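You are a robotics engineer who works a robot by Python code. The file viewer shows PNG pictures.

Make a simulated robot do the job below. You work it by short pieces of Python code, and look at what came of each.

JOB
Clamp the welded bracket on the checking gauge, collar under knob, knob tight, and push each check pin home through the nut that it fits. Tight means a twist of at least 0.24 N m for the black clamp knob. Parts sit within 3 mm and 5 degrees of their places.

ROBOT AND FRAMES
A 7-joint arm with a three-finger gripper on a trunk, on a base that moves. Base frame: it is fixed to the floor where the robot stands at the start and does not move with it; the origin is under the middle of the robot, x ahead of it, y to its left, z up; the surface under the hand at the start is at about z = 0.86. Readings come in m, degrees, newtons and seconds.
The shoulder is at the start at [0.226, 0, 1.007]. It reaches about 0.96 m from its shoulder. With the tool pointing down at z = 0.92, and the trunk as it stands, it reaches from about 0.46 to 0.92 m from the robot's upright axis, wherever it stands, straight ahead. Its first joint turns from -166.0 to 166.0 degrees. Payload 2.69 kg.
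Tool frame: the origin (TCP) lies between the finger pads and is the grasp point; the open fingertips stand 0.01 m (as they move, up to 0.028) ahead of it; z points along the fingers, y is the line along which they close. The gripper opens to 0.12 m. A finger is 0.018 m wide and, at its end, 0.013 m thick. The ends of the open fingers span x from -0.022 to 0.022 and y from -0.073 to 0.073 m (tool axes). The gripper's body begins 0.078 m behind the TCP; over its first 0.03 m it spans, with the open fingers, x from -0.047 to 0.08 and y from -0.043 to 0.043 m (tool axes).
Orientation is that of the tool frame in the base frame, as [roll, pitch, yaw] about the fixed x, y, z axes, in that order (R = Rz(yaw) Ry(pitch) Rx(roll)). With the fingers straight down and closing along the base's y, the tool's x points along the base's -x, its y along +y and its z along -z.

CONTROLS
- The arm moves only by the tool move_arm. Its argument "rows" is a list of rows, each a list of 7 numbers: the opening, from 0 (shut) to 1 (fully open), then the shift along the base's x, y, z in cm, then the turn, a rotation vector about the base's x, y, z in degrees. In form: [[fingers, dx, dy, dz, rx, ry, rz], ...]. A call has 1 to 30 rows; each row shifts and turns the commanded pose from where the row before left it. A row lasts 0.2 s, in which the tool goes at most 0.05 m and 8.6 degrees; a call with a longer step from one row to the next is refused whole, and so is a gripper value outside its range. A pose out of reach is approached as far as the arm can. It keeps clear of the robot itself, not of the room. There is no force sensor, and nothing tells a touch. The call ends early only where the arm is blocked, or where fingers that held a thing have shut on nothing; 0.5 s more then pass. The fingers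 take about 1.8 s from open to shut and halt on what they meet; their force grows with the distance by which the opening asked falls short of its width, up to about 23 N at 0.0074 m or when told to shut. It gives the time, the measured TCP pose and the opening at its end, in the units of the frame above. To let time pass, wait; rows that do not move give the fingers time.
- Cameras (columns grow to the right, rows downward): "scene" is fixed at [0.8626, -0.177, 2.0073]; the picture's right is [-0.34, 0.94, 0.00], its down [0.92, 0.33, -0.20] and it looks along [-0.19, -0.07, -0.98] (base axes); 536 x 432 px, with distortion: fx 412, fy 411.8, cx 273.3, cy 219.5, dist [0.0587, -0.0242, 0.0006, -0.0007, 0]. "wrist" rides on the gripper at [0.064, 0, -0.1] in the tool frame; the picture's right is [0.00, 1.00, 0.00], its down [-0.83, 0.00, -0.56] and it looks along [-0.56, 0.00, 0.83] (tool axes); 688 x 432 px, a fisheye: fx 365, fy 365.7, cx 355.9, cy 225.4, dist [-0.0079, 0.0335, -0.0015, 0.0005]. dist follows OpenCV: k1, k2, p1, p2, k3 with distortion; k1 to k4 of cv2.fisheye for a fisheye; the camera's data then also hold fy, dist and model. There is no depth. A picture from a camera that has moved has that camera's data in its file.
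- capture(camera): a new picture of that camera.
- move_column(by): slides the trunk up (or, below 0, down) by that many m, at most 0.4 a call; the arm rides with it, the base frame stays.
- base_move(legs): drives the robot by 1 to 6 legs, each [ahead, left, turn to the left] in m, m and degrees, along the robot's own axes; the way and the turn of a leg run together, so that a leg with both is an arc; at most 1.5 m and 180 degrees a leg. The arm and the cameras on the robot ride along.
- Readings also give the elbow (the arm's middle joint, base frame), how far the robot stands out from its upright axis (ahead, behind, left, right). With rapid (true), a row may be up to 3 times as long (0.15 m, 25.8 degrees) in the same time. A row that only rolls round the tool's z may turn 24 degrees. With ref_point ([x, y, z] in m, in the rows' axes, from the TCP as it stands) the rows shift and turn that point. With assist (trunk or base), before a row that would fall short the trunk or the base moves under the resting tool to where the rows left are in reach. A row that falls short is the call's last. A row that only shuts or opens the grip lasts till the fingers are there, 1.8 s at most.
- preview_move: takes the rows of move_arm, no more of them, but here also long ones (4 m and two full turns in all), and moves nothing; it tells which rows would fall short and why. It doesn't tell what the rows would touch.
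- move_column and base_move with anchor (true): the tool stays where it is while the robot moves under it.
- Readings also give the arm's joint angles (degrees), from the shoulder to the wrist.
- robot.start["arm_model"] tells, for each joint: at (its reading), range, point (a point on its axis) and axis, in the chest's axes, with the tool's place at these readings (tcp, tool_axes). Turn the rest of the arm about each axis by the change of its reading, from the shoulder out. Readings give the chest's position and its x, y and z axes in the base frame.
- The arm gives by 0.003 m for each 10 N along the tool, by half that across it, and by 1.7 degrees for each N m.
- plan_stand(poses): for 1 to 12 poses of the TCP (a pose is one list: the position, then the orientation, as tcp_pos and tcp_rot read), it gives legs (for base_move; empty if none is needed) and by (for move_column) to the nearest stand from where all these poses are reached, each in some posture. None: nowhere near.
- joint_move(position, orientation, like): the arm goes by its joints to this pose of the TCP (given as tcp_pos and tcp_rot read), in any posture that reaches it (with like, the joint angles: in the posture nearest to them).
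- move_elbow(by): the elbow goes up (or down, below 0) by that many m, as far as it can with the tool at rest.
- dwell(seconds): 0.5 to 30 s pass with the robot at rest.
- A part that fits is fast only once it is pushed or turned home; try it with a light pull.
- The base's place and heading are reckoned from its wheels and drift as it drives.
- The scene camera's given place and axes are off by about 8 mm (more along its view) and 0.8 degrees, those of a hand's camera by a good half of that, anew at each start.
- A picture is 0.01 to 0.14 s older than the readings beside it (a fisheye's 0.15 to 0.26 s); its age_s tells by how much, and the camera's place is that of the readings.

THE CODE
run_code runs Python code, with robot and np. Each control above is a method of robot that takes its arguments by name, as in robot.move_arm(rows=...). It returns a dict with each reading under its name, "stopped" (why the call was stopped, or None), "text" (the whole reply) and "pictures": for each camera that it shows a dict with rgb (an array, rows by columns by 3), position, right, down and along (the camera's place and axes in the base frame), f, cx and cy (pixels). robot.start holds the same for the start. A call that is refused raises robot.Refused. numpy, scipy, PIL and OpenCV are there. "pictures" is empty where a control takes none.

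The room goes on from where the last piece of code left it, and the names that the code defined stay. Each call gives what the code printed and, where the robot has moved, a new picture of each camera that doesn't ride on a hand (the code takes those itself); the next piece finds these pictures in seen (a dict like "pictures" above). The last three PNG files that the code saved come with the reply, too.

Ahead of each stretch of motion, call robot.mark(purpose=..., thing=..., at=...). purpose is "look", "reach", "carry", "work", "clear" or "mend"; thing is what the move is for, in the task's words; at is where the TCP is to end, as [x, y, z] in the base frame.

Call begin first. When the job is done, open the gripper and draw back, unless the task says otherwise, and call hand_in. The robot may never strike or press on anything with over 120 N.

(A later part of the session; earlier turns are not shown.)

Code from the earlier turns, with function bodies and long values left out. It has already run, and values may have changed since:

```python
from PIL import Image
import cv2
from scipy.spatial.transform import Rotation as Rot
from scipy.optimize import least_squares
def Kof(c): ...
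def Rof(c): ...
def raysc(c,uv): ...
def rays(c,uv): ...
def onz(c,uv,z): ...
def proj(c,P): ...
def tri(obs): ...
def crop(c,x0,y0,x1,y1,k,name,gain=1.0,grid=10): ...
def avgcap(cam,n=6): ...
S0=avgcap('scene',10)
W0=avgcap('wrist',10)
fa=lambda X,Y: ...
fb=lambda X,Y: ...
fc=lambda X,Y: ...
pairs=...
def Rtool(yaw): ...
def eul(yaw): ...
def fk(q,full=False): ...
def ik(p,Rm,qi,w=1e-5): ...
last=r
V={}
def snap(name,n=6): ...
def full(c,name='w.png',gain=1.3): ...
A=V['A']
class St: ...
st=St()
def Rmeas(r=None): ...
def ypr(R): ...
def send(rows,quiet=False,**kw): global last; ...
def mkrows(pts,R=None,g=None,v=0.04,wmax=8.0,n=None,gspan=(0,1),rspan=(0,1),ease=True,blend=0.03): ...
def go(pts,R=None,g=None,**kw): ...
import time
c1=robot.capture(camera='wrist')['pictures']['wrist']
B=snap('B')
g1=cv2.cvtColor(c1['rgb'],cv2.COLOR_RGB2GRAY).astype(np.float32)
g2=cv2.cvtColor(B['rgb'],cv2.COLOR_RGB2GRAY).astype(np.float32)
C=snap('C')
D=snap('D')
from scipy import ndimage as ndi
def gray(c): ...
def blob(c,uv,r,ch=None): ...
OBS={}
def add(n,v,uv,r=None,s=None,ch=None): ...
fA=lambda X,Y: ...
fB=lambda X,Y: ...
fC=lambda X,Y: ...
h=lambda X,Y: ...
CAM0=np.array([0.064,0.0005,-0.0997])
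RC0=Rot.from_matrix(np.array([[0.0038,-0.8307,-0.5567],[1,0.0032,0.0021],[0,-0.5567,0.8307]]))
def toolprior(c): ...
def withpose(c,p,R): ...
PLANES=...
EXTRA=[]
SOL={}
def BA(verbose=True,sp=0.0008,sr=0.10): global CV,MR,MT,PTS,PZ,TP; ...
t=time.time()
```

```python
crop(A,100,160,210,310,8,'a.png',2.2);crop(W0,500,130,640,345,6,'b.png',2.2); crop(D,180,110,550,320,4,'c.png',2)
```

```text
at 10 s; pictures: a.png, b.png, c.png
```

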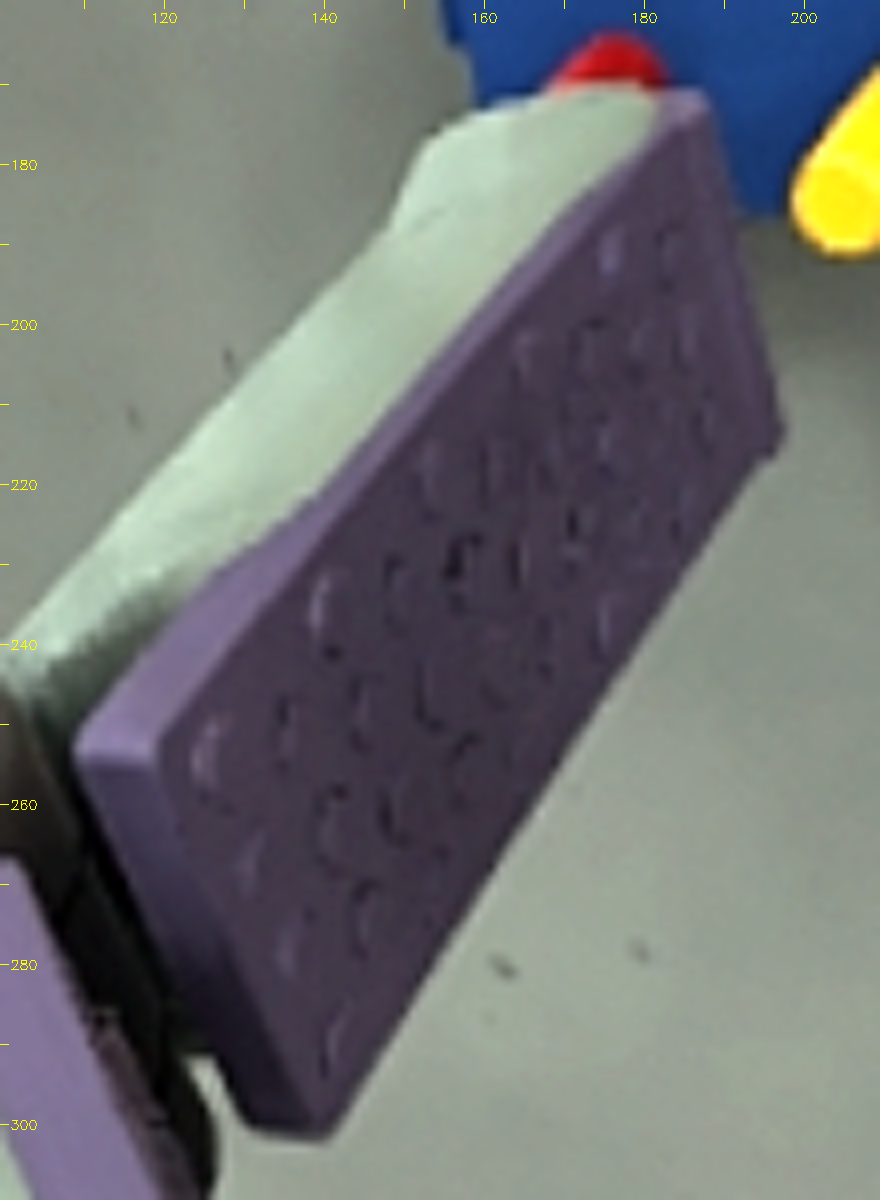

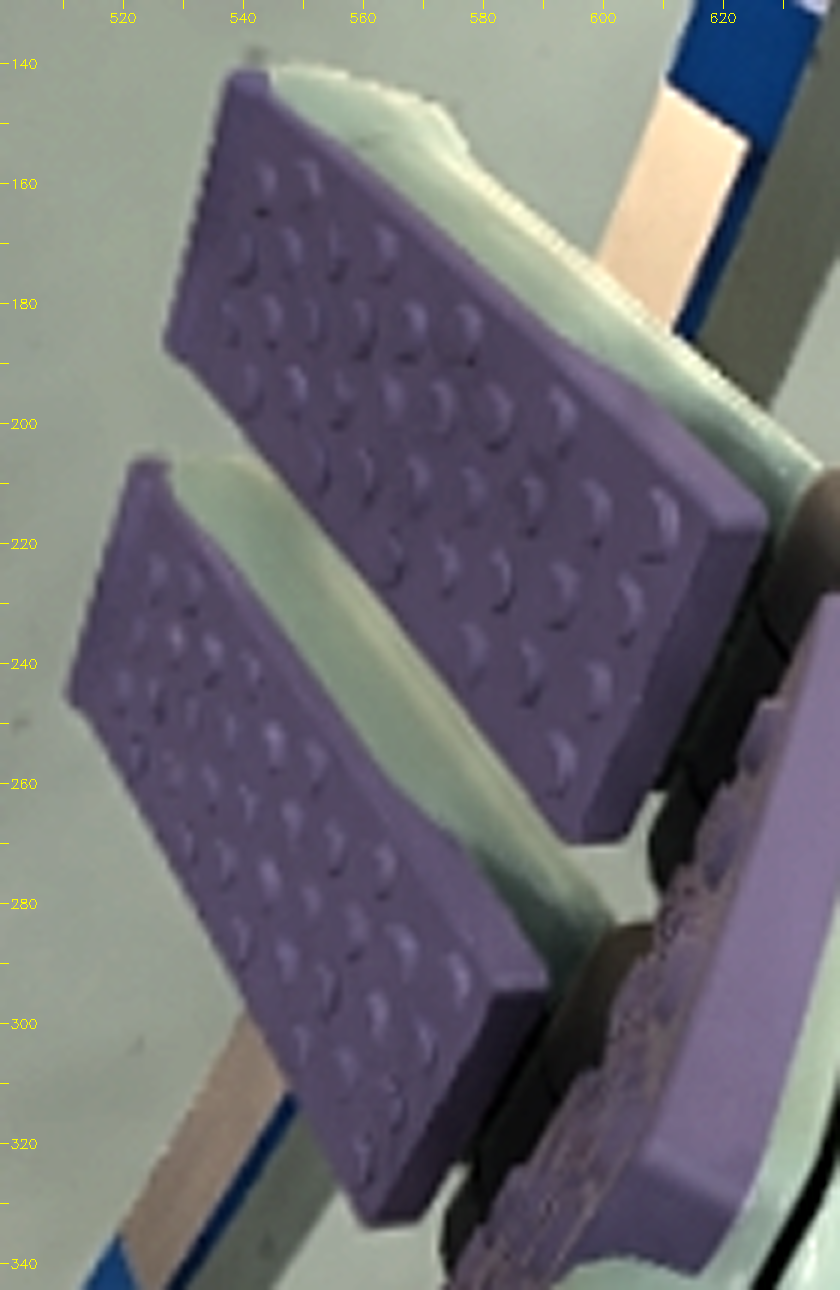

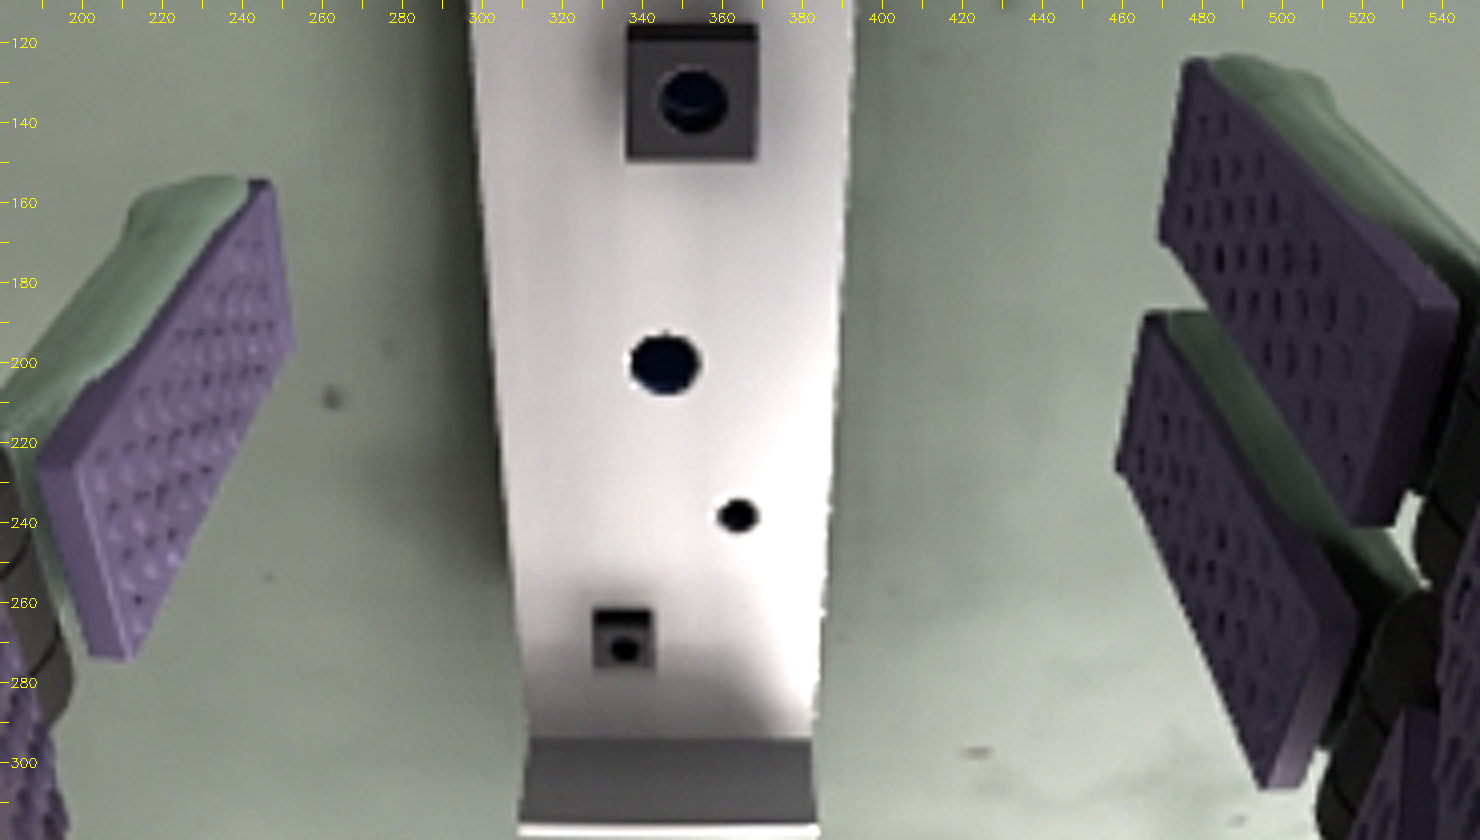

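```python
def mk(x0,y0,k): return lambda X,Y:(x0+(X+.5)/k-.5,y0+(Y+.5)/k-.5)
def toolcam(c=None): return withpose(c or A,MT,MR)
def ony(c,uv,y):
    d=rays(c,uv);o=np.array(c['position']);return o+d*((y-o[1])/d[:,1])[:,None]
f1_=mk(100,160,8);f2_=mk(500,130,6);f3_=mk(180,110,4)
Lo=[f1_(706,89),f1_(790,442),f1_(156,755),f1_(327,1143)]
Ro=[f2_(228,68),f2_(163,349),f2_(134,455),f2_(64,697),f2_(712,527),f2_(570,845),f2_(497,988),f2_(366,1231)]
Ld=[f3_(271,179),f3_(296,350),f3_(72,470),f3_(130,662)]
Rd=[f3_(1184,58),f3_(1158,240),f3_(1145,311),f3_(1114,469),f3_(1420,305),f3_(1352,527),f3_(1264,789)]
tc=toolcam()
for L_,R_,w_ in ((Lo,Ro,.12),(Ld,Rd,.0823)):
    print(ony(tc,L_,-w_/2)*1000);print(ony(tc,R_,w_/2)*1000)
def specks(c,thr=2.0):
    g=gray(c); d=ndi.gaussian_filter(g,3.5)-ndi.gaussian_filter(g,1.1)
    rgb=ndi.gaussian_filter(c['rgb'].astype(float),(1,1,0)); m=ndi.median_filter(g,9)
    flat=(ndi.maximum_filter(m,13)-ndi.minimum_filter(m,13))<8
    tab=ndi.minimum_filter(((rgb[...,1]>rgb[...,0]-2)&(rgb[...,1]>rgb[...,2])&(rgb[...,1]<rgb[...,0]*1.2)).astype(int),9)>0
    pk=(d==ndi.maximum_filter(d,7))&(d>thr)&flat&tab; pk[385:]=0; pk[:5]=0;pk[:,:5]=0;pk[:,-5:]=0
    out=[]
    for y,x in zip(*np.nonzero(pk)):
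        out.append((x+.5*(d[y,x-1]-d[y,x+1])/(d[y,x-1]-2*d[y,x]+d[y,x+1]),y+.5*(d[y-1,x]-d[y+1,x])/(d[y-1,x]-2*d[y,x]+d[y+1,x])))
    return np.array(out).reshape(-1,2)
SP={v:specks(V[v]) for v in ['W0','A','B','C','D']}; print({v:len(s) for v,s in SP.items()})
from scipy.spatial import cKDTree
for z in np.arange(.85,.87,.002):
    P=np.vstack([onz(CV[v],SP[v],z) for v in SP]); print(round(z,3),len(cKDTree(P).query_pairs(.001)),end='; ')
```

```text
[[ 10.8459 -60.      10.004 ]
 [ -7.8383 -60.      10.1174]
 [ 11.3244 -60.     -38.7127]
 [ -5.6213 -60.     -39.0031]]
[[ 25.0831  60.       5.1439]
 [  7.4699  60.       5.0238]
 [  0.1475  60.       5.1896]
 [-18.0982  60.       5.3586]
 [ 25.3055  60.     -42.0325]
 [  9.4295  60.     -41.8956]
 [  1.0269  60.     -41.7246]
 [-15.5097  60.     -41.6676]]
[[ 10.1455 -41.15    24.5349]
 [ -8.6435 -41.15    24.7532]
 [ 11.715  -41.15   -26.9255]
 [ -5.1812 -41.15   -26.4971]]
[[ 25.453   41.15    16.8512]
 [  8.1426  41.15    16.4485]
 [  0.6619  41.15    16.7529]
 [-17.5467  41.15    17.4089]
 [ 26.7958  41.15   -31.3795]
 [ 10.5615  41.15   -30.7904]
 [-13.2749  41.15   -30.7552]]
{'W0': 49, 'A': 59, 'B': 54, 'C': 50, 'D': 40}
0.85 1; 0.852 2; 0.854 4; 0.856 14; 0.858 27; 0.86 73; 0.862 32; 0.864 18; 0.866 11; 0.868 6; 0.87 3;
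at 10 s; pictures: none, as the robot has not moved
```

```python
def matchspecks(zt,tol=.0015,maxn=70):
    for k in [k for k in OBS if k[0].startswith('t_')]: del OBS[k]
    for k in [k for k in SOL if k.startswith('t_')]: del SOL[k]
    items=[(v,uv) for v in SP for uv in SP[v]]
    P=np.vstack([onz(CV[v],SP[v],zt) for v in SP if len(SP[v])]); T=cKDTree(P); used=set(); groups=[]
    for i in np.argsort([-len(x) for x in T.query_ball_point(P,tol)]):
        if i in used: continue
        js=[j for j in T.query_ball_point(P[i],tol) if j not in used]; vs=[items[j][0] for j in js]
        if len(js)>=2 and len(set(vs))==len(vs) and len(T.query_ball_point(P[i],tol*2.5))==len(js): groups.append(js); used|=set(js)
    cnt={v:0 for v in SP}; PLANES['table']=[]
    for k,js in enumerate(groups):
        if min(cnt[items[j][0]] for j in js)>=maxn: continue
        n='t_%d'%k; PLANES['table'].append(n); SOL[n]=P[js].mean(0)
        for j in js: OBS[(n,items[j][0])]=(items[j][1],.35); cnt[items[j][0]]+=1
    print(len(PLANES['table']),cnt)
matchspecks(.86)
_dL=raysc(A,Lo[:2]+Ld[:2]);_dR=raysc(A,Ro[:4]+Rd[:4])
def fingers(mt,mr,tp,P):
    dl=mr.apply(_dL);dr=mr.apply(_dR)
    yl=-np.array([.0604,.0604,.0415,.0415]);yr=np.array([.0604]*4+[.0415]*4)
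    a=mt+dl*((yl-mt[1])/dl[:,1])[:,None]; b=mt+dr*((yr-mt[1])/dr[:,1])[:,None]
    fingers.v=(a,b)
    return np.array([(a[:2,2].mean()-b[:4,2].mean())/.0007,(a[2:,2].mean()-b[4:,2].mean())/.001,(a[:,0].mean()+b[:,0].mean())/2/.0008,((a[:2,2].mean()+b[:4,2].mean())/2-.0097)/.0012])
EXTRA[:]=[]; BA(False); EXTRA[:]=[fingers]; BA(); print(fingers(MT,MR,0,0),fingers.v)
for n in PTS:
    if n[0]!='t': print(n,PTS[n])
def ortho(c,cen,yaw,sx,sy,res,name=None,gain=1.5):
    # top view: right = along the gauge (u), down = across it (w, away from the robot)
    u=np.array([np.cos(np.radians(yaw)),np.sin(np.radians(yaw)),0]); w=np.array([u[1],-u[0],0])
    a=np.arange(sx[0],sx[1],res);b=np.arange(sy[0],sy[1],res);Aa,Bb=np.meshgrid(a,b)
    P=np.array(cen)+(Aa[...,None]*u+Bb[...,None]*w)/1000; uv=proj(c,P.reshape(-1,3)).reshape(*Aa.shape,2).astype(np.float32)
    im=cv2.remap(np.clip(c['rgb']*float(gain),0,255).astype(np.uint8),uv[...,0],uv[...,1],cv2.INTER_CUBIC)
    if name: Image.fromarray(im).save(name)
    return im
yb=np.degrees(np.arctan2(*(PTS['f1']+PTS['f2']-PTS['c1']-PTS['c2'])[[1,0]])); yg=np.degrees(np.arctan2(*(PTS['gc3']+PTS['gc4']-PTS['gc1']-PTS['gc2'])[[1,0]])); print(yb,yg)
gcen=(PTS['gc1']+PTS['gc2']+PTS['gc3']+PTS['gc4'])/4
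Image.fromarray(np.vstack([ortho(CV[v],gcen,yg,(-90,90),(-22,22),.125) for v in 'ABC'])).save('a.png')
Image.fromarray(np.vstack([ortho(CV[v],PTS['hc'],yb,(-105,85),(-28,28),.125) for v in ['C','D']])).save('b.png')
```

```text
41 {'W0': 26, 'A': 19, 'B': 26, 'C': 20, 'D': 14}
chi2 63.58405750260188 dof 208 mount mm [  61.6106   -0.26   -100.5848] +- [1.0064 0.964  3.8137] rot [-0.0818  0.0509 -0.2004] +- [0.0603 0.0616 0.2271] base [ 0.0022 -0.0015  0.0008]
{'gauge': np.float64(0.9021), 'br': np.float64(0.8829), 'bolt': np.float64(0.8735), 'table': np.float64(0.8601)} [0.004 0.004 0.004 0.004]
chi2 69.53164128115661 dof 212 mount mm [ 60.5559  -1.9546 -99.1744] +- [0.6355 0.2639 1.146 ] rot [-0.0863  0.0437 -0.2537] +- [0.0603 0.0614 0.1805] base [0.0017 0.0012 0.0009]
{'gauge': np.float64(0.8995), 'br': np.float64(0.8803), 'bolt': np.float64(0.8708), 'table': np.float64(0.8574)} [0.0014 0.0014 0.0015 0.0014]
A 30 rms 0.12 d [ 0.3  1.7 -0. ] [-0.01 -0.06  0.11] ('tcp-', array([ 0.3, -2.1, -0.4]), 'cam-', array([-0.8, -1.4,  0.4]))
B 36 rms 0.14 d [ 0.2 -1.1 -1. ] [-0.01  0.12 -0.22] ('tcp-', array([-0.4, -0.1,  1.1]), 'cam-', array([0.1, 2.2, 0.9]))
C 31 rms 0.14 d [-0.3 -0.7 -0.1] [ 0.03 -0.02  0.04] ('tcp-', array([0.4, 0.9, 0.9]), 'cam-', array([ 0.3,  0.4, -0.7]))
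D 21 rms 0.09 d [-0.1  0.1 -0.3] [-0.02  0.    0.07] ('tcp-', array([ 0.3, -0.1,  1. ]), 'cam-', array([-0.1, -0.1, -0.4]))
S0 10 rms 0.11 d [-0.6 -6.7 -5.9] [-0.52 -0.08 -0.51] 
W0 38 rms 0.15 d [0.  0.  1.4] [-0.01 -0.03 -0.  ] 
[ 0.2804  0.0731  1.1426 -0.0731] (array([[ 0.0104, -0.0604,  0.0096],
       [-0.008 , -0.0604,  0.0098],
       [ 0.0102, -0.0415,  0.0229],
       [-0.0082, -0.0415,  0.0231]]), array([[ 0.0228,  0.0604,  0.0095],
       [ 0.0047,  0.0604,  0.0094],
       [-0.0028,  0.0604,  0.0095],
       [-0.0216,  0.0604,  0.0097],
       [ 0.0228,  0.0415,  0.023 ],
       [ 0.0048,  0.0415,  0.0225],
       [-0.003 ,  0.0415,  0.0228],
       [-0.0219,  0.0415,  0.0234]]))
bl1 [ 0.6561 -0.3479  0.8708]
bl2 [ 0.7333 -0.3552  0.8708]
br1 [ 0.6752 -0.1401  0.8708]
br2 [ 0.7532 -0.1471  0.8709]
c1 [ 0.6988 -0.0329  0.8803]
c2 [ 0.7488 -0.0375  0.8803]
f1 [0.7153 0.1429 0.9004]
f2 [0.7655 0.1377 0.9013]
gc1 [ 0.715  -0.335   0.8995]
gc2 [ 0.677  -0.3313  0.8995]
gc3 [ 0.6922 -0.1653  0.8995]
gc4 [ 0.7306 -0.1688  0.8995]
gl [ 0.6969 -0.2799  0.8996]
gm [ 0.7044 -0.3179  0.8995]
gs [ 0.7166 -0.1878  0.8995]
h1 [0.7162 0.001  0.8803]
h2 [0.7247 0.0911 0.8803]
hc [0.7331 0.0629 0.8803]
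84.59050177686291 84.69577070741151
at 10 s; pictures: a.png, b.png
```

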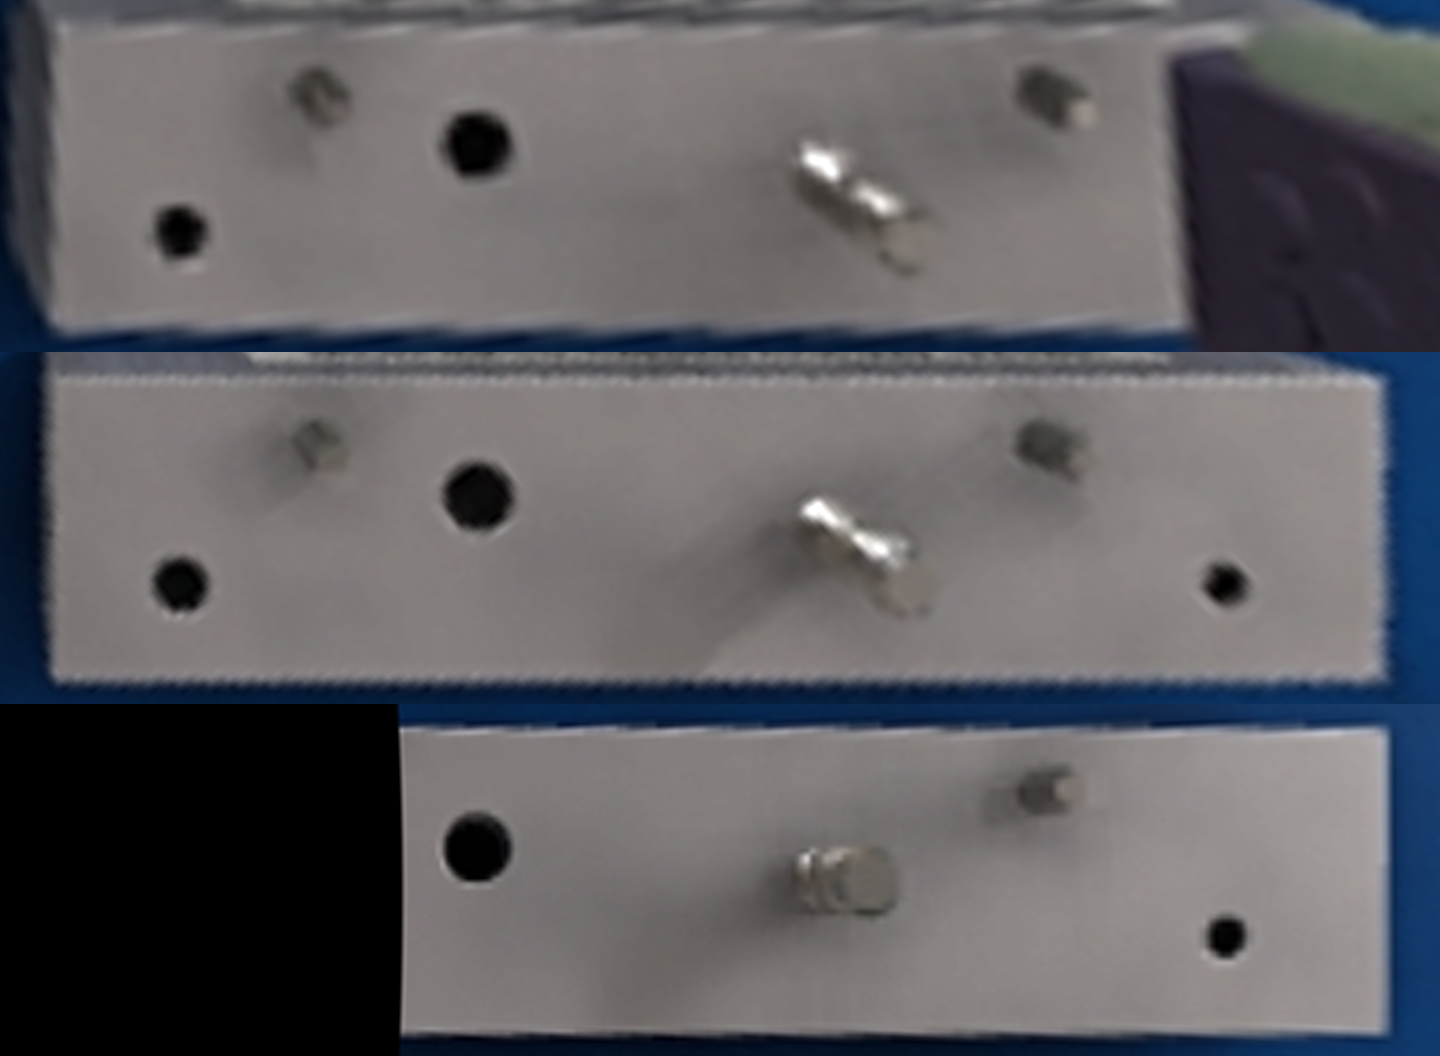

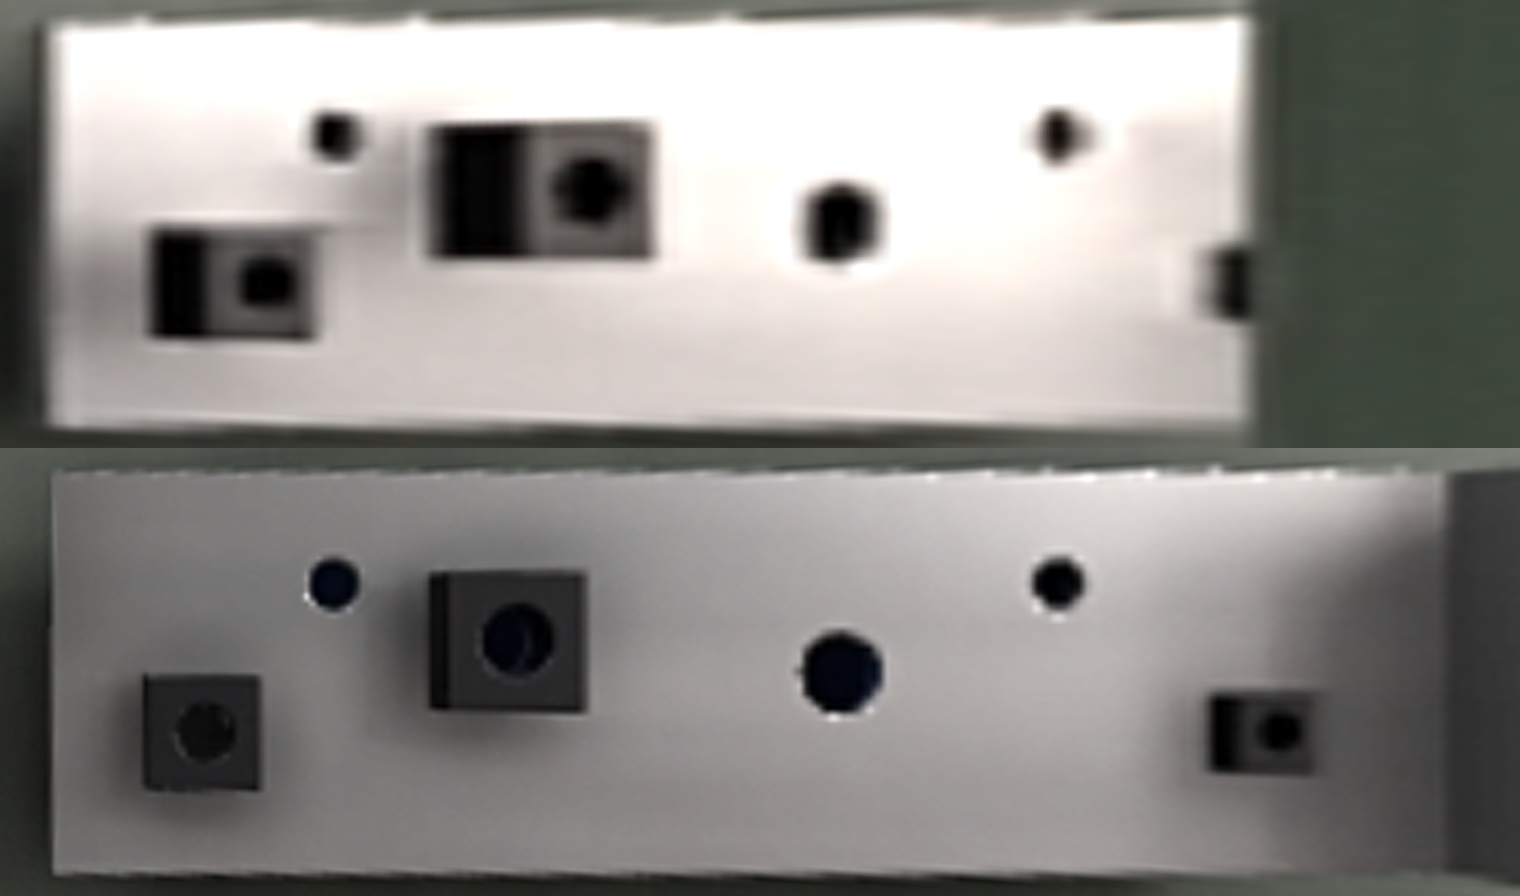

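```python
robot.mark(purpose='reach',thing='welded bracket',at=[0.7323,0.055,0.896])
go([[0.7322,0.0522,0.925],[0.7322,0.0522,0.8953]],Rtool(84.6),0.57,v=0.025,gspan=(0.3,1))
E=snap('E'); full(E,'a.png')
def guess(v):
    p,R,_=toolprior(V[v]); return withpose(V[v],p+R.apply(MT),R*MR)
CV['E']=guess('E')
for n,r_ in (('h1',16),('hc',19),('h2',12)):
    uv=proj(CV['E'],PTS[n])[0]; add(n,'E',uv,r_); print(n,uv,OBS[(n,'E')][0])
SP['E']=specks(E); BA(False); matchspecks(PZ['table']); BA()
p,R=TP['E']; print(p,ypr(R)); 
for n in ('h1','hc','h2'): print(n,R.inv().apply(PTS[n]-p)*1000)
```

```text
t 11.2 cmd [0.7322 0.0522 0.8953] err mm [-3.3 -2.3  0.3] ypr [84.6   0.12  0.19] rerr [0.12 0.19 0.  ] grip 0.0686 q [-82.2, 100.7, 85.8, 65.7, 81.9, 98.4, 110.8]
h1 [389.8323  40.1262] [396.6213  33.2631]
hc [352.1123 215.9553] [357.2097 211.76  ]
h2 [378.4547 271.6646] [382.9859 268.4922]
chi2 77.1976141685801 dof 218 mount mm [ 60.4307  -2.0843 -99.1988] +- [0.628  0.2418 1.146 ] rot [-0.0872  0.0458 -0.3822] +- [0.0602 0.061  0.1505] base [ 0.0014 -0.0001  0.0007]
{'gauge': np.float64(0.9004), 'br': np.float64(0.8812), 'bolt': np.float64(0.8717), 'table': np.float64(0.8584)} [0.0013 0.0013 0.0014 0.0013]
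56 {'W0': 32, 'A': 28, 'B': 38, 'C': 23, 'D': 18, 'E': 10}
chi2 96.54714184852396 dof 276 mount mm [ 60.4272  -2.0899 -99.2044] +- [0.6251 0.2326 1.1457] rot [-0.0865  0.0517 -0.3879] +- [0.0535 0.0562 0.1499] base [ 0.0013 -0.0001  0.0007]
{'gauge': np.float64(0.9004), 'br': np.float64(0.8811), 'bolt': np.float64(0.8717), 'table': np.float64(0.8583)} [0.0013 0.0013 0.0014 0.0013]
A 39 rms 0.14 d [ 0.4  1.8 -0.2] [-0.02 -0.1   0.13] ('tcp-', array([ 0.2, -2.2, -0.2]), 'cam-', array([-1. , -1.4,  0.6]))
B 48 rms 0.14 d [ 0.2 -1.1 -0.9] [-0.01  0.14 -0.24] ('tcp-', array([-0.5, -0. ,  1. ]), 'cam-', array([0.1, 2.3, 0.8]))
C 34 rms 0.13 d [-0.6 -0.9  0.1] [ 0.02 -0.    0.03] ('tcp-', array([0.7, 1.1, 0.7]), 'cam-', array([ 0.6,  0.6, -0.9]))
D 25 rms 0.11 d [-1.  -0.8 -0.1] [-0.02  0.02  0.06] ('tcp-', array([1.2, 0.8, 0.8]), 'cam-', array([ 0.8,  0.9, -0.6]))
E 13 rms 0.11 d [ 1.   1.1 -0.1] [-0.01 -0.03  0.04] ('tcp-', array([-1.6, -2.4, -0.1]), 'cam-', array([-0.4,  0.2,  0.4]))
S0 10 rms 0.11 d [-1.2 -6.8 -8.5] [-0.51 -0.06 -0.38] 
W0 44 rms 0.16 d [ 0.  -0.   1.2] [-0.01 -0.02  0.  ] 
[0.7305 0.0523 0.8957] [84.7619  0.0021  0.1482]
h1 [53.4398 10.3272 14.5897]
hc [-9.6503 -0.711  14.5677]
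h2 [-36.8491  10.2487  14.6481]
at 11 s; pictures: scene, a.png
```

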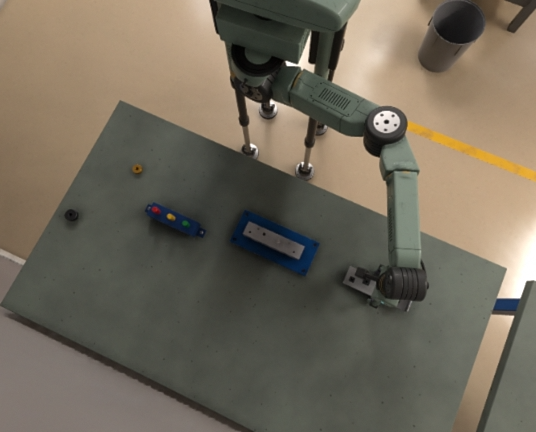

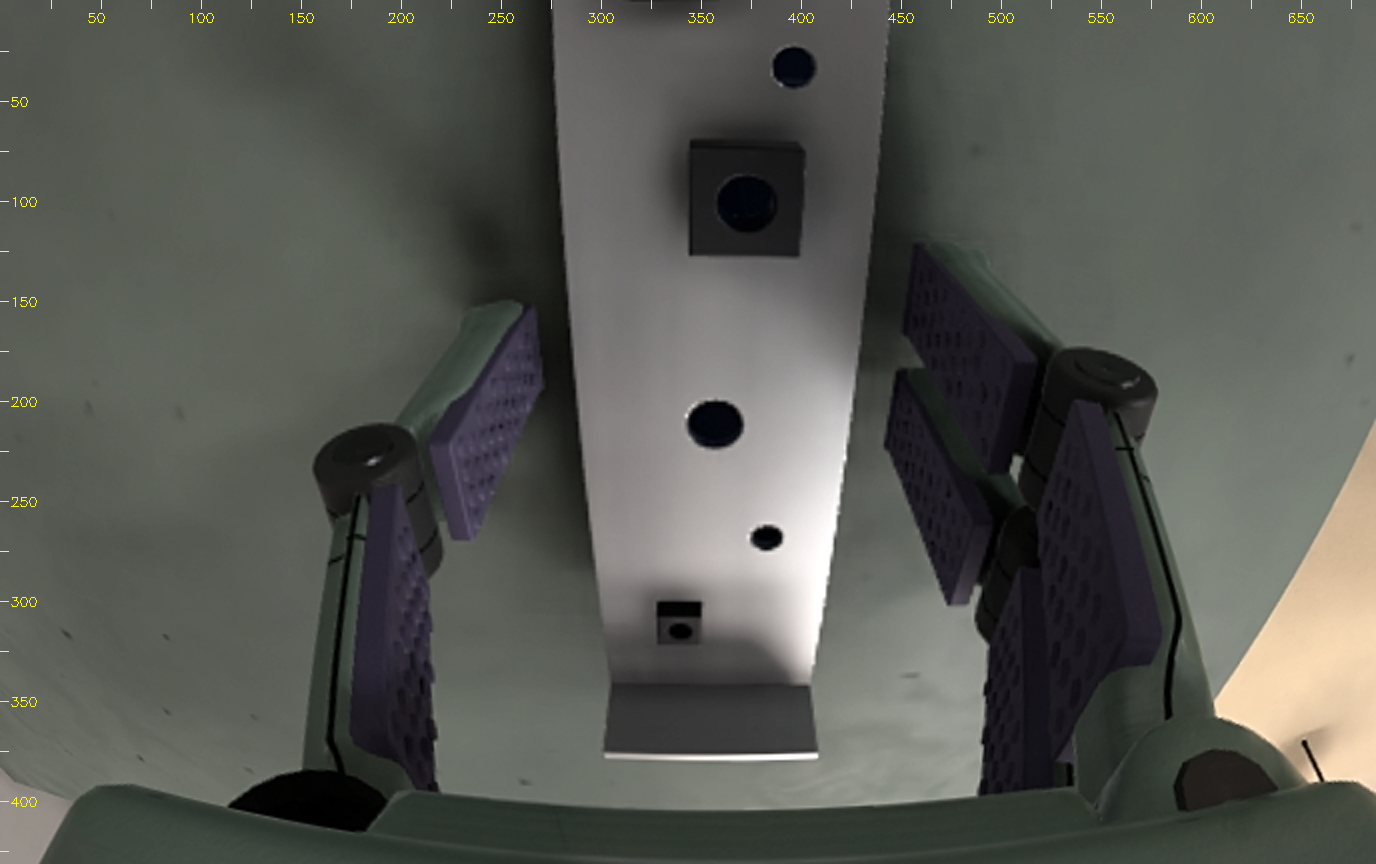

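```python
send([[0,0,0,0,0,0,0]])
F=snap('F'); full(F,'a.png')
for n,r_ in (('h1',16),('hc',19),('h2',12)): print(n,OBS[(n,'E')][0],blob(F,OBS[(n,'E')][0],r_))
```

```text
t 12.3 cmd [0.7322 0.0522 0.8953] err mm [-3.1 -2.4  0.5] ypr [84.6   0.11  0.09] rerr [0.11 0.09 0.  ] grip 0.0497 q [-82.2, 100.7, 85.7, 65.8, 81.9, 98.3, 110.8]
h1 [396.6213  33.2631] [399.1983  35.312 ]
hc [357.2097 211.76  ] [359.2727 213.4359]
h2 [382.9859 268.4922] [384.8992 269.9262]
at 12 s; pictures: scene, a.png
```

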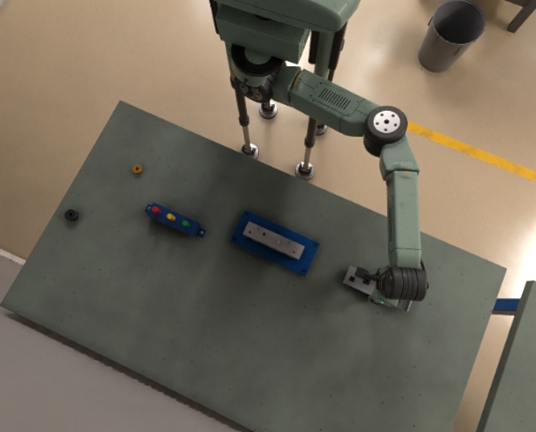

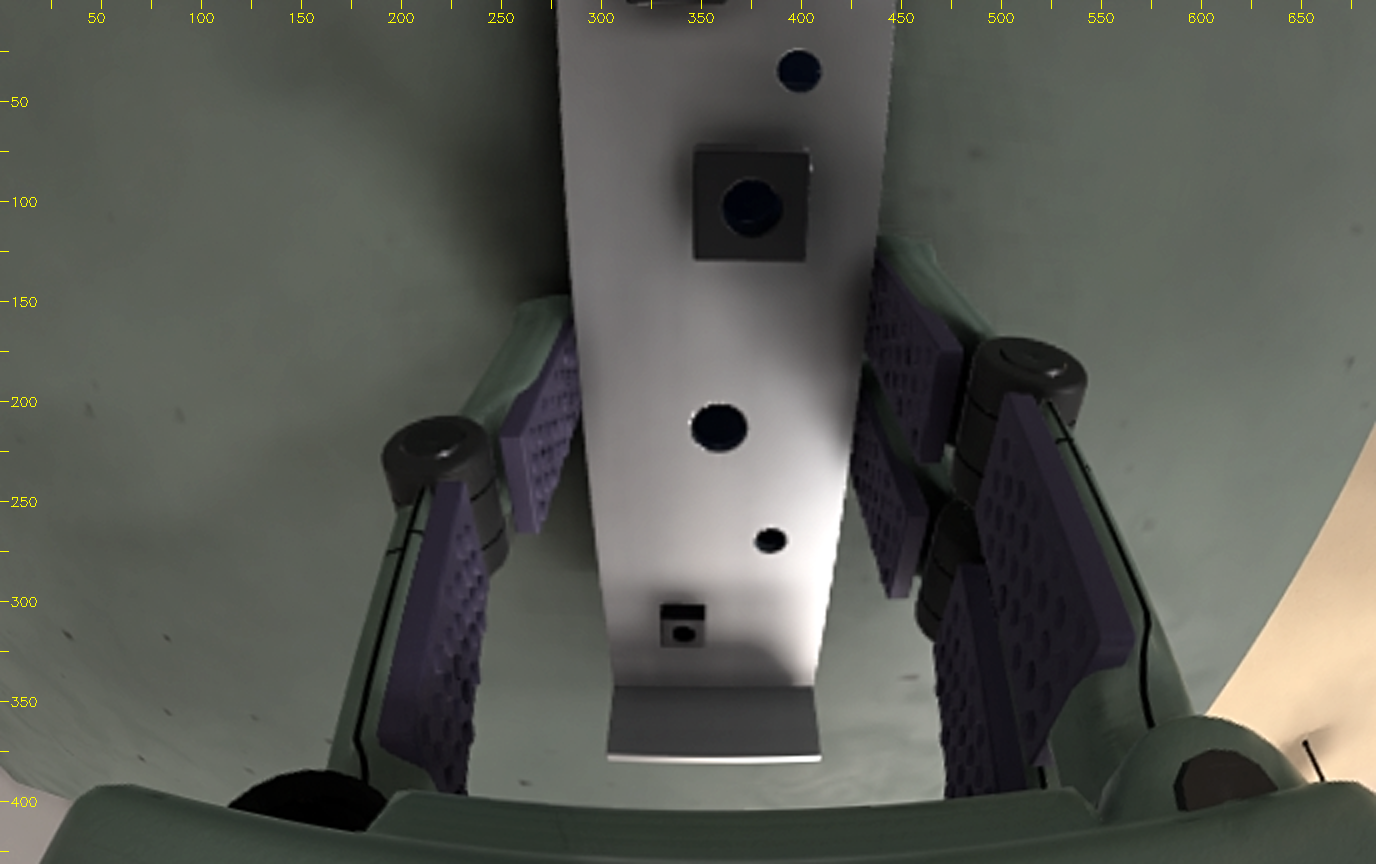

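```python
def gframe():
    cen=(PTS['gc1']+PTS['gc2']+PTS['gc3']+PTS['gc4'])/4
    u=PTS['gs']-PTS['gm'];u[2]=0;u/=np.linalg.norm(u);w=np.array([u[1],-u[0],0])
    stud=(PTS['gl']+.04325*u+.004*w+PTS['gm']+.0805*u-.007*w+PTS['gs']-.0503*u-.007*w)/3
    return stud,u,w,np.degrees(np.arctan2(u[1],u[0]))
stud,gu,gw,yg=gframe(); print(stud,yg)
tgt=stud-.0103*gu+[0,0,.0176]
robot.mark(purpose='carry',thing='welded bracket',at=[float(x) for x in tgt])
go([[st.p[0],st.p[1],0.965],[tgt[0],tgt[1],0.968],[tgt[0],tgt[1],0.948]],Rtool(yg-0.1),v=0.04)
G=snap('G'); full(G,'a.png')
for n,r_ in (('h1',16),('hc',19),('h2',12)): print(n,OBS[(n,'E')][0],blob(G,OBS[(n,'E')][0],r_))
```

```text
[ 0.7046 -0.2374  0.9003] 84.78728481361051
t 15.3 cmd [ 0.7037 -0.2476  0.948 ] err mm [0.  0.8 1.1] ypr [84.6   0.01  0.1 ] rerr [ 0.01  0.1  -0.09] grip 0.0497 q [-84.7, 109.3, 75.2, 112.1, 66.3, 95.7, 64.2]
h1 [396.6213  33.2631] [399.1226  35.4448]
hc [357.2097 211.76  ] [359.2622 213.4906]
h2 [382.9859 268.4922] [385.516  271.3753]
at 15 s; pictures: scene, a.png
```

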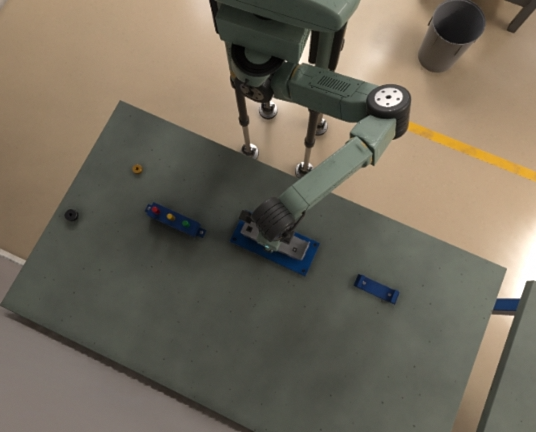

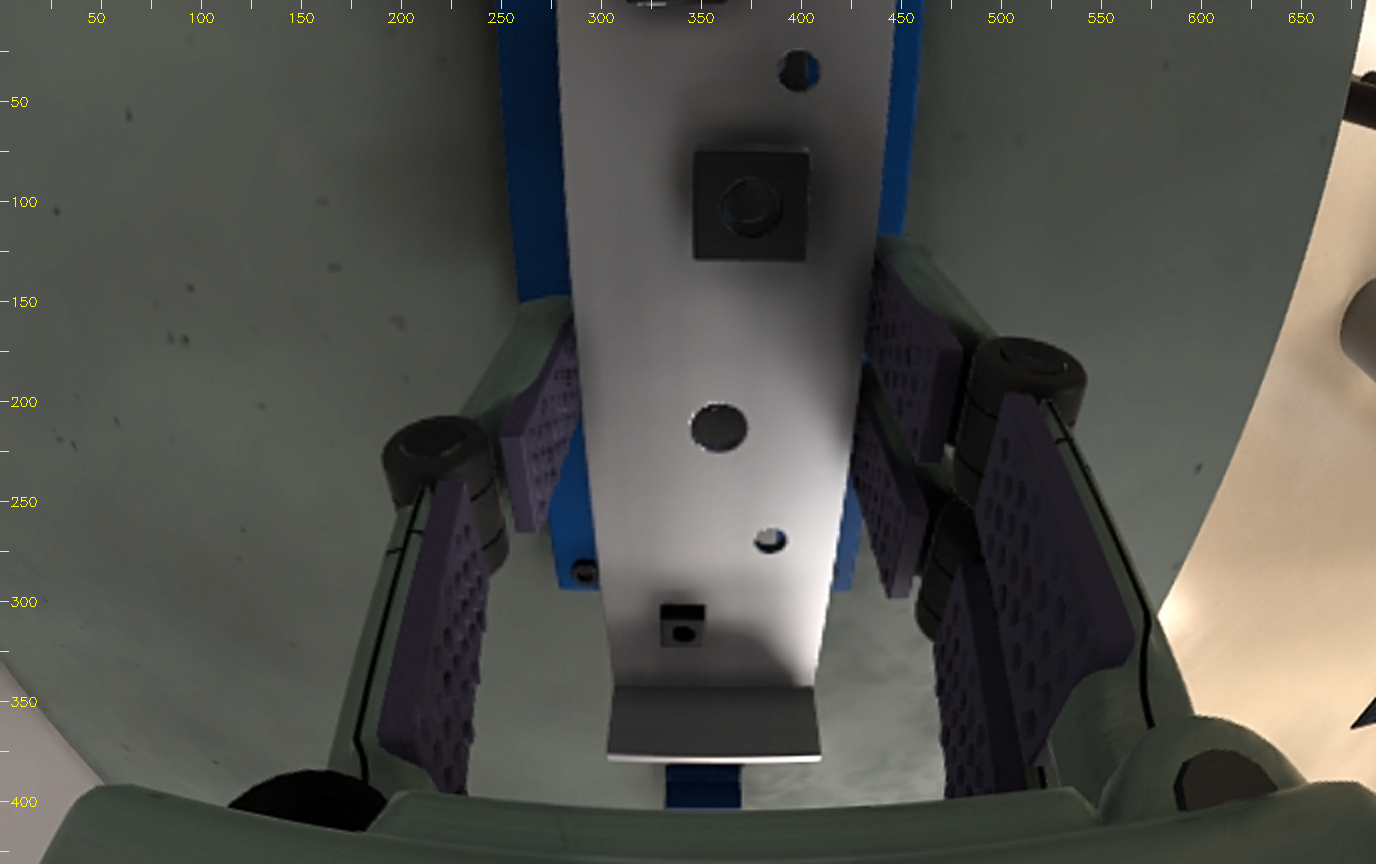

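```python
def locate(v,feats=(),excl=None,verbose=True):
    c=V[v]; p0,R0,_=toolprior(c); s=specks(c,1.7)
    if excl is not None: s=s[~excl(s)]
    M=[PTS[n] for n in PLANES['table']]
    T=cKDTree(M); 
    for vv in SP:
        if vv in CV and vv!=v and len(SP[vv]):
            Q=onz(CV[vv],SP[vv],PZ['table']); M+=[q for q in Q if T.query(q)[0]>.004 and np.linalg.norm(q-CV[vv]['position'])<.5]
    M=np.array(M); T=cKDTree(M)
    def cam(d):
        R=Rot.from_rotvec(d[3:])*R0; return withpose(c,p0+d[:3]+R.apply(MT),R*MR)
    d=np.zeros(6); Q=onz(cam(d),s,PZ['table'])
    best=max(((sum(np.exp(-(T.query(Q+[dx,dy,0])[0]/.001)**2)),dx,dy) for dx in np.arange(-.004,.0041,.0005) for dy in np.arange(-.004,.0041,.0005)))
    d[:2]=best[1:]
    for tol in (.002,.0013):
        dist,j=T.query(onz(cam(d),s,PZ['table'])); ok=dist<tol
        P=np.vstack([M[j[ok]]]+[np.reshape(f[0],(1,3)) for f in feats]); uv=np.vstack([s[ok]]+[np.reshape(f[1],(1,2)) for f in feats])
        r=least_squares(lambda d:np.r_[((proj(cam(d),P)-uv)/.4).ravel(),d[:3]/.001,d[3:]/np.radians(.1)],d,x_scale=1e-3,loss='soft_l1',f_scale=2); d=r.x
    CV[v]=cam(d); TP[v]=(p0+d[:3],Rot.from_rotvec(d[3:])*R0)
    if verbose: print(v,'n',ok.sum(),'of',len(s),'rms',(np.sqrt((r.fun[:-6]**2).mean())*.4).round(2),'tcp',TP[v][0],'ypr',ypr(TP[v][1]).round(2),'- cmd',((TP[v][0]-st.p)*1000).round(1),'- prior',(d[:3]*1000).round(1))
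    return s
uvb=blob(G,h(585,572),9,2)
SP['G']=locate('G',[(PTS['br2'],uvb)])
matchspecks(PZ['table']); BA(False); print(TP['G'][0],ypr(TP['G'][1]))
stud,gu,gw,yg=gframe()
def intool(uv,z):
    tc=toolcam(); return onz(tc,uv,z)
HB={n:intool(uv,0.0146)[0] for n,uv in (('h1',(399.2,35.3)),('hc',(359.27,213.45)),('h2',(384.9,269.93)))}
print(HB,np.linalg.norm(HB['h1']-HB['h2']),np.linalg.norm(PTS['h1']-PTS['h2']))
GP={'h1':stud-.0632*gu-.011*gw,'hc':stud,'h2':stud+.0272*gu-.011*gw}
def brerr(v):
    p,R=TP[v]
    for n in HB: print(n,((p+R.apply(HB[n])-GP[n])*1000).round(2))
brerr('G')
```

```text
G n 25 of 42 rms 0.23 tcp [ 0.7014 -0.2474  0.9477] ypr [84.85 -0.16  0.14] - cmd [-2.3  0.2 -0.3] - prior [-1.7 -0.5 -1. ]
68 {'W0': 33, 'A': 31, 'B': 41, 'C': 30, 'D': 18, 'E': 10, 'G': 26}
chi2 116.013202460082 dof 332 mount mm [ 60.1754  -2.1889 -99.1956] +- [0.5765 0.2212 1.1455] rot [-0.0874  0.0444 -0.4976] +- [0.0498 0.0519 0.1391] base [0.0011 0.     0.0004]
{'gauge': np.float64(0.9005), 'br': np.float64(0.8813), 'bolt': np.float64(0.8719), 'table': np.float64(0.8585)} [0.0013 0.0013 0.0013 0.0013]
[ 0.7019 -0.2473  0.9479] [84.8163 -0.158   0.1248]
{'h1': array([0.0526, 0.0111, 0.0146]), 'hc': array([-0.0107,  0.0001,  0.0146]), 'h2': array([-0.0378,  0.0111,  0.0146])} 0.09044732932662736 0.09030720539075116
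h1 [-2.37  0.24 32.96]
hc [-2.37  0.32 32.76]
h2 [-2.39  0.29 32.7 ]
at 15 s; pictures: none, as the robot has not moved
```

```python
def rel(d,**kw): return go([st.p+np.array(d)/1000],**kw)
rel([2.4,-0.3,-6],n=2)
H=snap('H'); CV['H']=guess('H')
uvb=blob(H,proj(CV['H'],PTS['br2'])[0],9,2)
SP['H']=locate('H',[(PTS['br2'],uvb)]); brerr('H')
crop(H,260,0,470,310,4,'a.png',1.8)
```

```text
t 16.1 cmd [ 0.7061 -0.2479  0.942 ] err mm [-0.2  1.5  2. ] ypr [84.6   0.01  0.1 ] rerr [ 0.01  0.1  -0.09] grip 0.0497 q [-84.3, 109.0, 75.9, 112.0, 67.0, 95.3, 64.2]
H n 30 of 40 rms 0.27 tcp [ 0.705  -0.2473  0.9436] ypr [84.77 -0.14  0.08] - cmd [-1.1  0.6  1.6] - prior [-1.  -1.2  1. ]
h1 [ 0.68  0.3  28.67]
hc [ 0.74  0.37 28.49]
h2 [ 0.74  0.35 28.43]
at 16 s; pictures: scene, a.png
```

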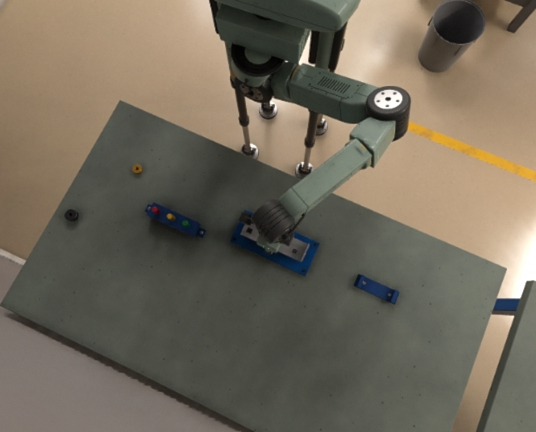

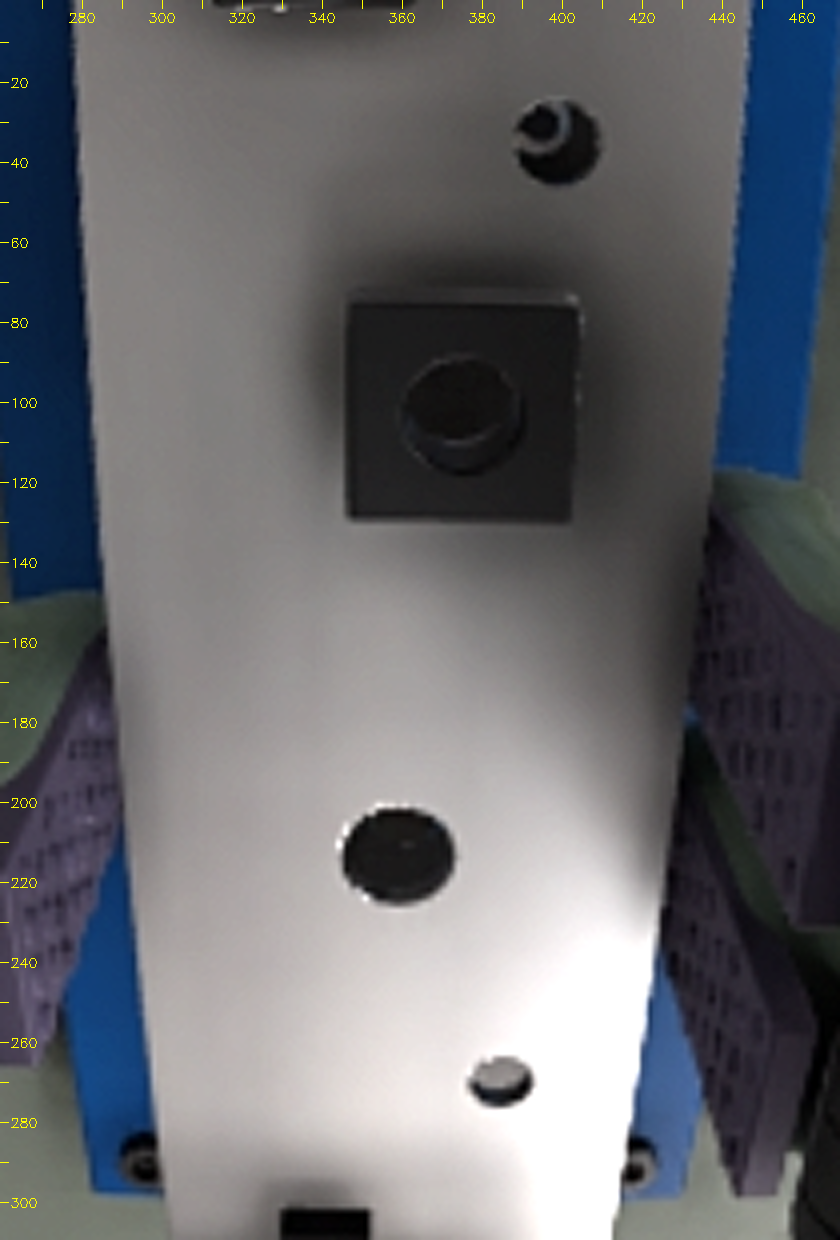

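```python
print(proj(CV['H'],GP['h1']+[0,0,.008]),(onz(CV['H'],(394.9,30.6),stud[2]+.008)-GP['h1'])*1000)
rel([-0.4,-0.3,-15],n=4)
I=snap('I'); CV['I']=guess('I')
SP['I']=locate('I'); brerr('I')
crop(I,260,0,470,310,4,'a.png',1.8)
```

```text
[[394.3877  30.4912]] [[-0.1797  0.0478  8.    ]]
t 17.3 cmd [ 0.7057 -0.2482  0.927 ] err mm [-0.8  0.7 -0.1] ypr [84.6   0.01  0.1 ] rerr [ 0.01  0.1  -0.09] grip 0.0497 q [-84.2, 107.9, 77.5, 113.2, 68.5, 94.0, 63.7]
I n 29 of 38 rms 0.14 tcp [ 0.7055 -0.2476  0.9274] ypr [84.77 -0.13  0.12] - cmd [-0.2  0.6  0.4] - prior [0.2 0.2 0.7]
h1 [ 1.22 -0.03 12.48]
hc [ 1.27  0.03 12.31]
h2 [ 1.27  0.01 12.27]
at 17 s; pictures: scene, a.png
```

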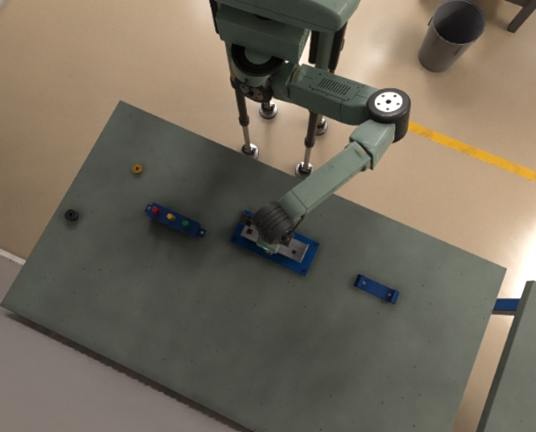

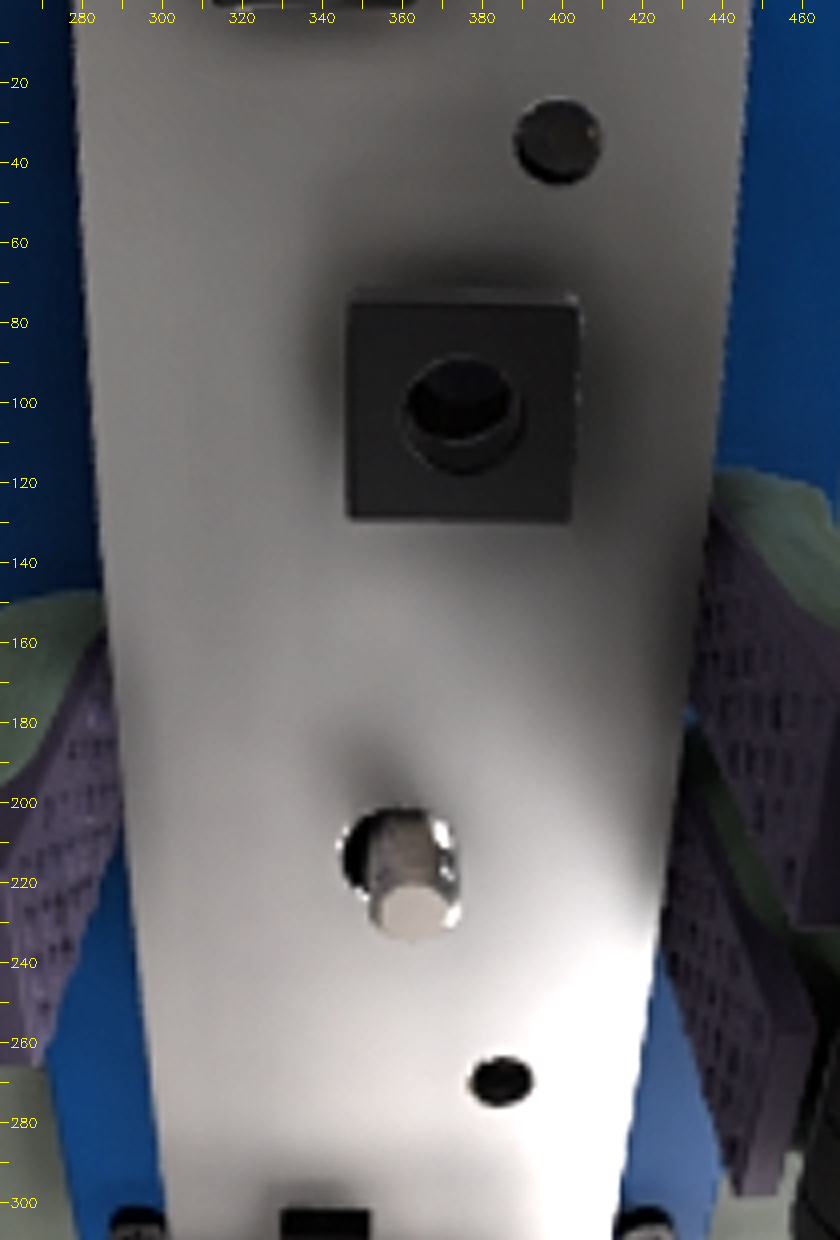

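```python
send([[0,-0.10,0,-0.05,0,0,0],[0,-0.05,0,-0.15,0,0,0],[0,0,0,-0.3,0,0,0],[0,0,0,-0.35,0,0,0],[0,0,0,-0.25,0,0,0]])
J=snap('J')
SP['J']=locate('J'); brerr('J')
crop(J,260,0,470,390,3,'a.png',1.8)
```

```text
t 18.5 cmd [ 0.7042 -0.2482  0.916 ] err mm [0.7 2.  2.4] ypr [84.8  -0.1   0.01] rerr [-0.1   0.01  0.11] grip 0.0497 q [-84.6, 107.2, 78.2, 114.1, 69.4, 93.2, 63.4]
J n 28 of 33 rms 0.17 tcp [ 0.7045 -0.2474  0.9198] ypr [84.8  -0.15  0.05] - cmd [0.3 0.8 3.8] - prior [-0.2 -1.   1.7]
h1 [0.2  0.2  4.88]
hc [0.22 0.27 4.7 ]
h2 [0.21 0.24 4.63]
at 19 s; pictures: scene, a.png
```

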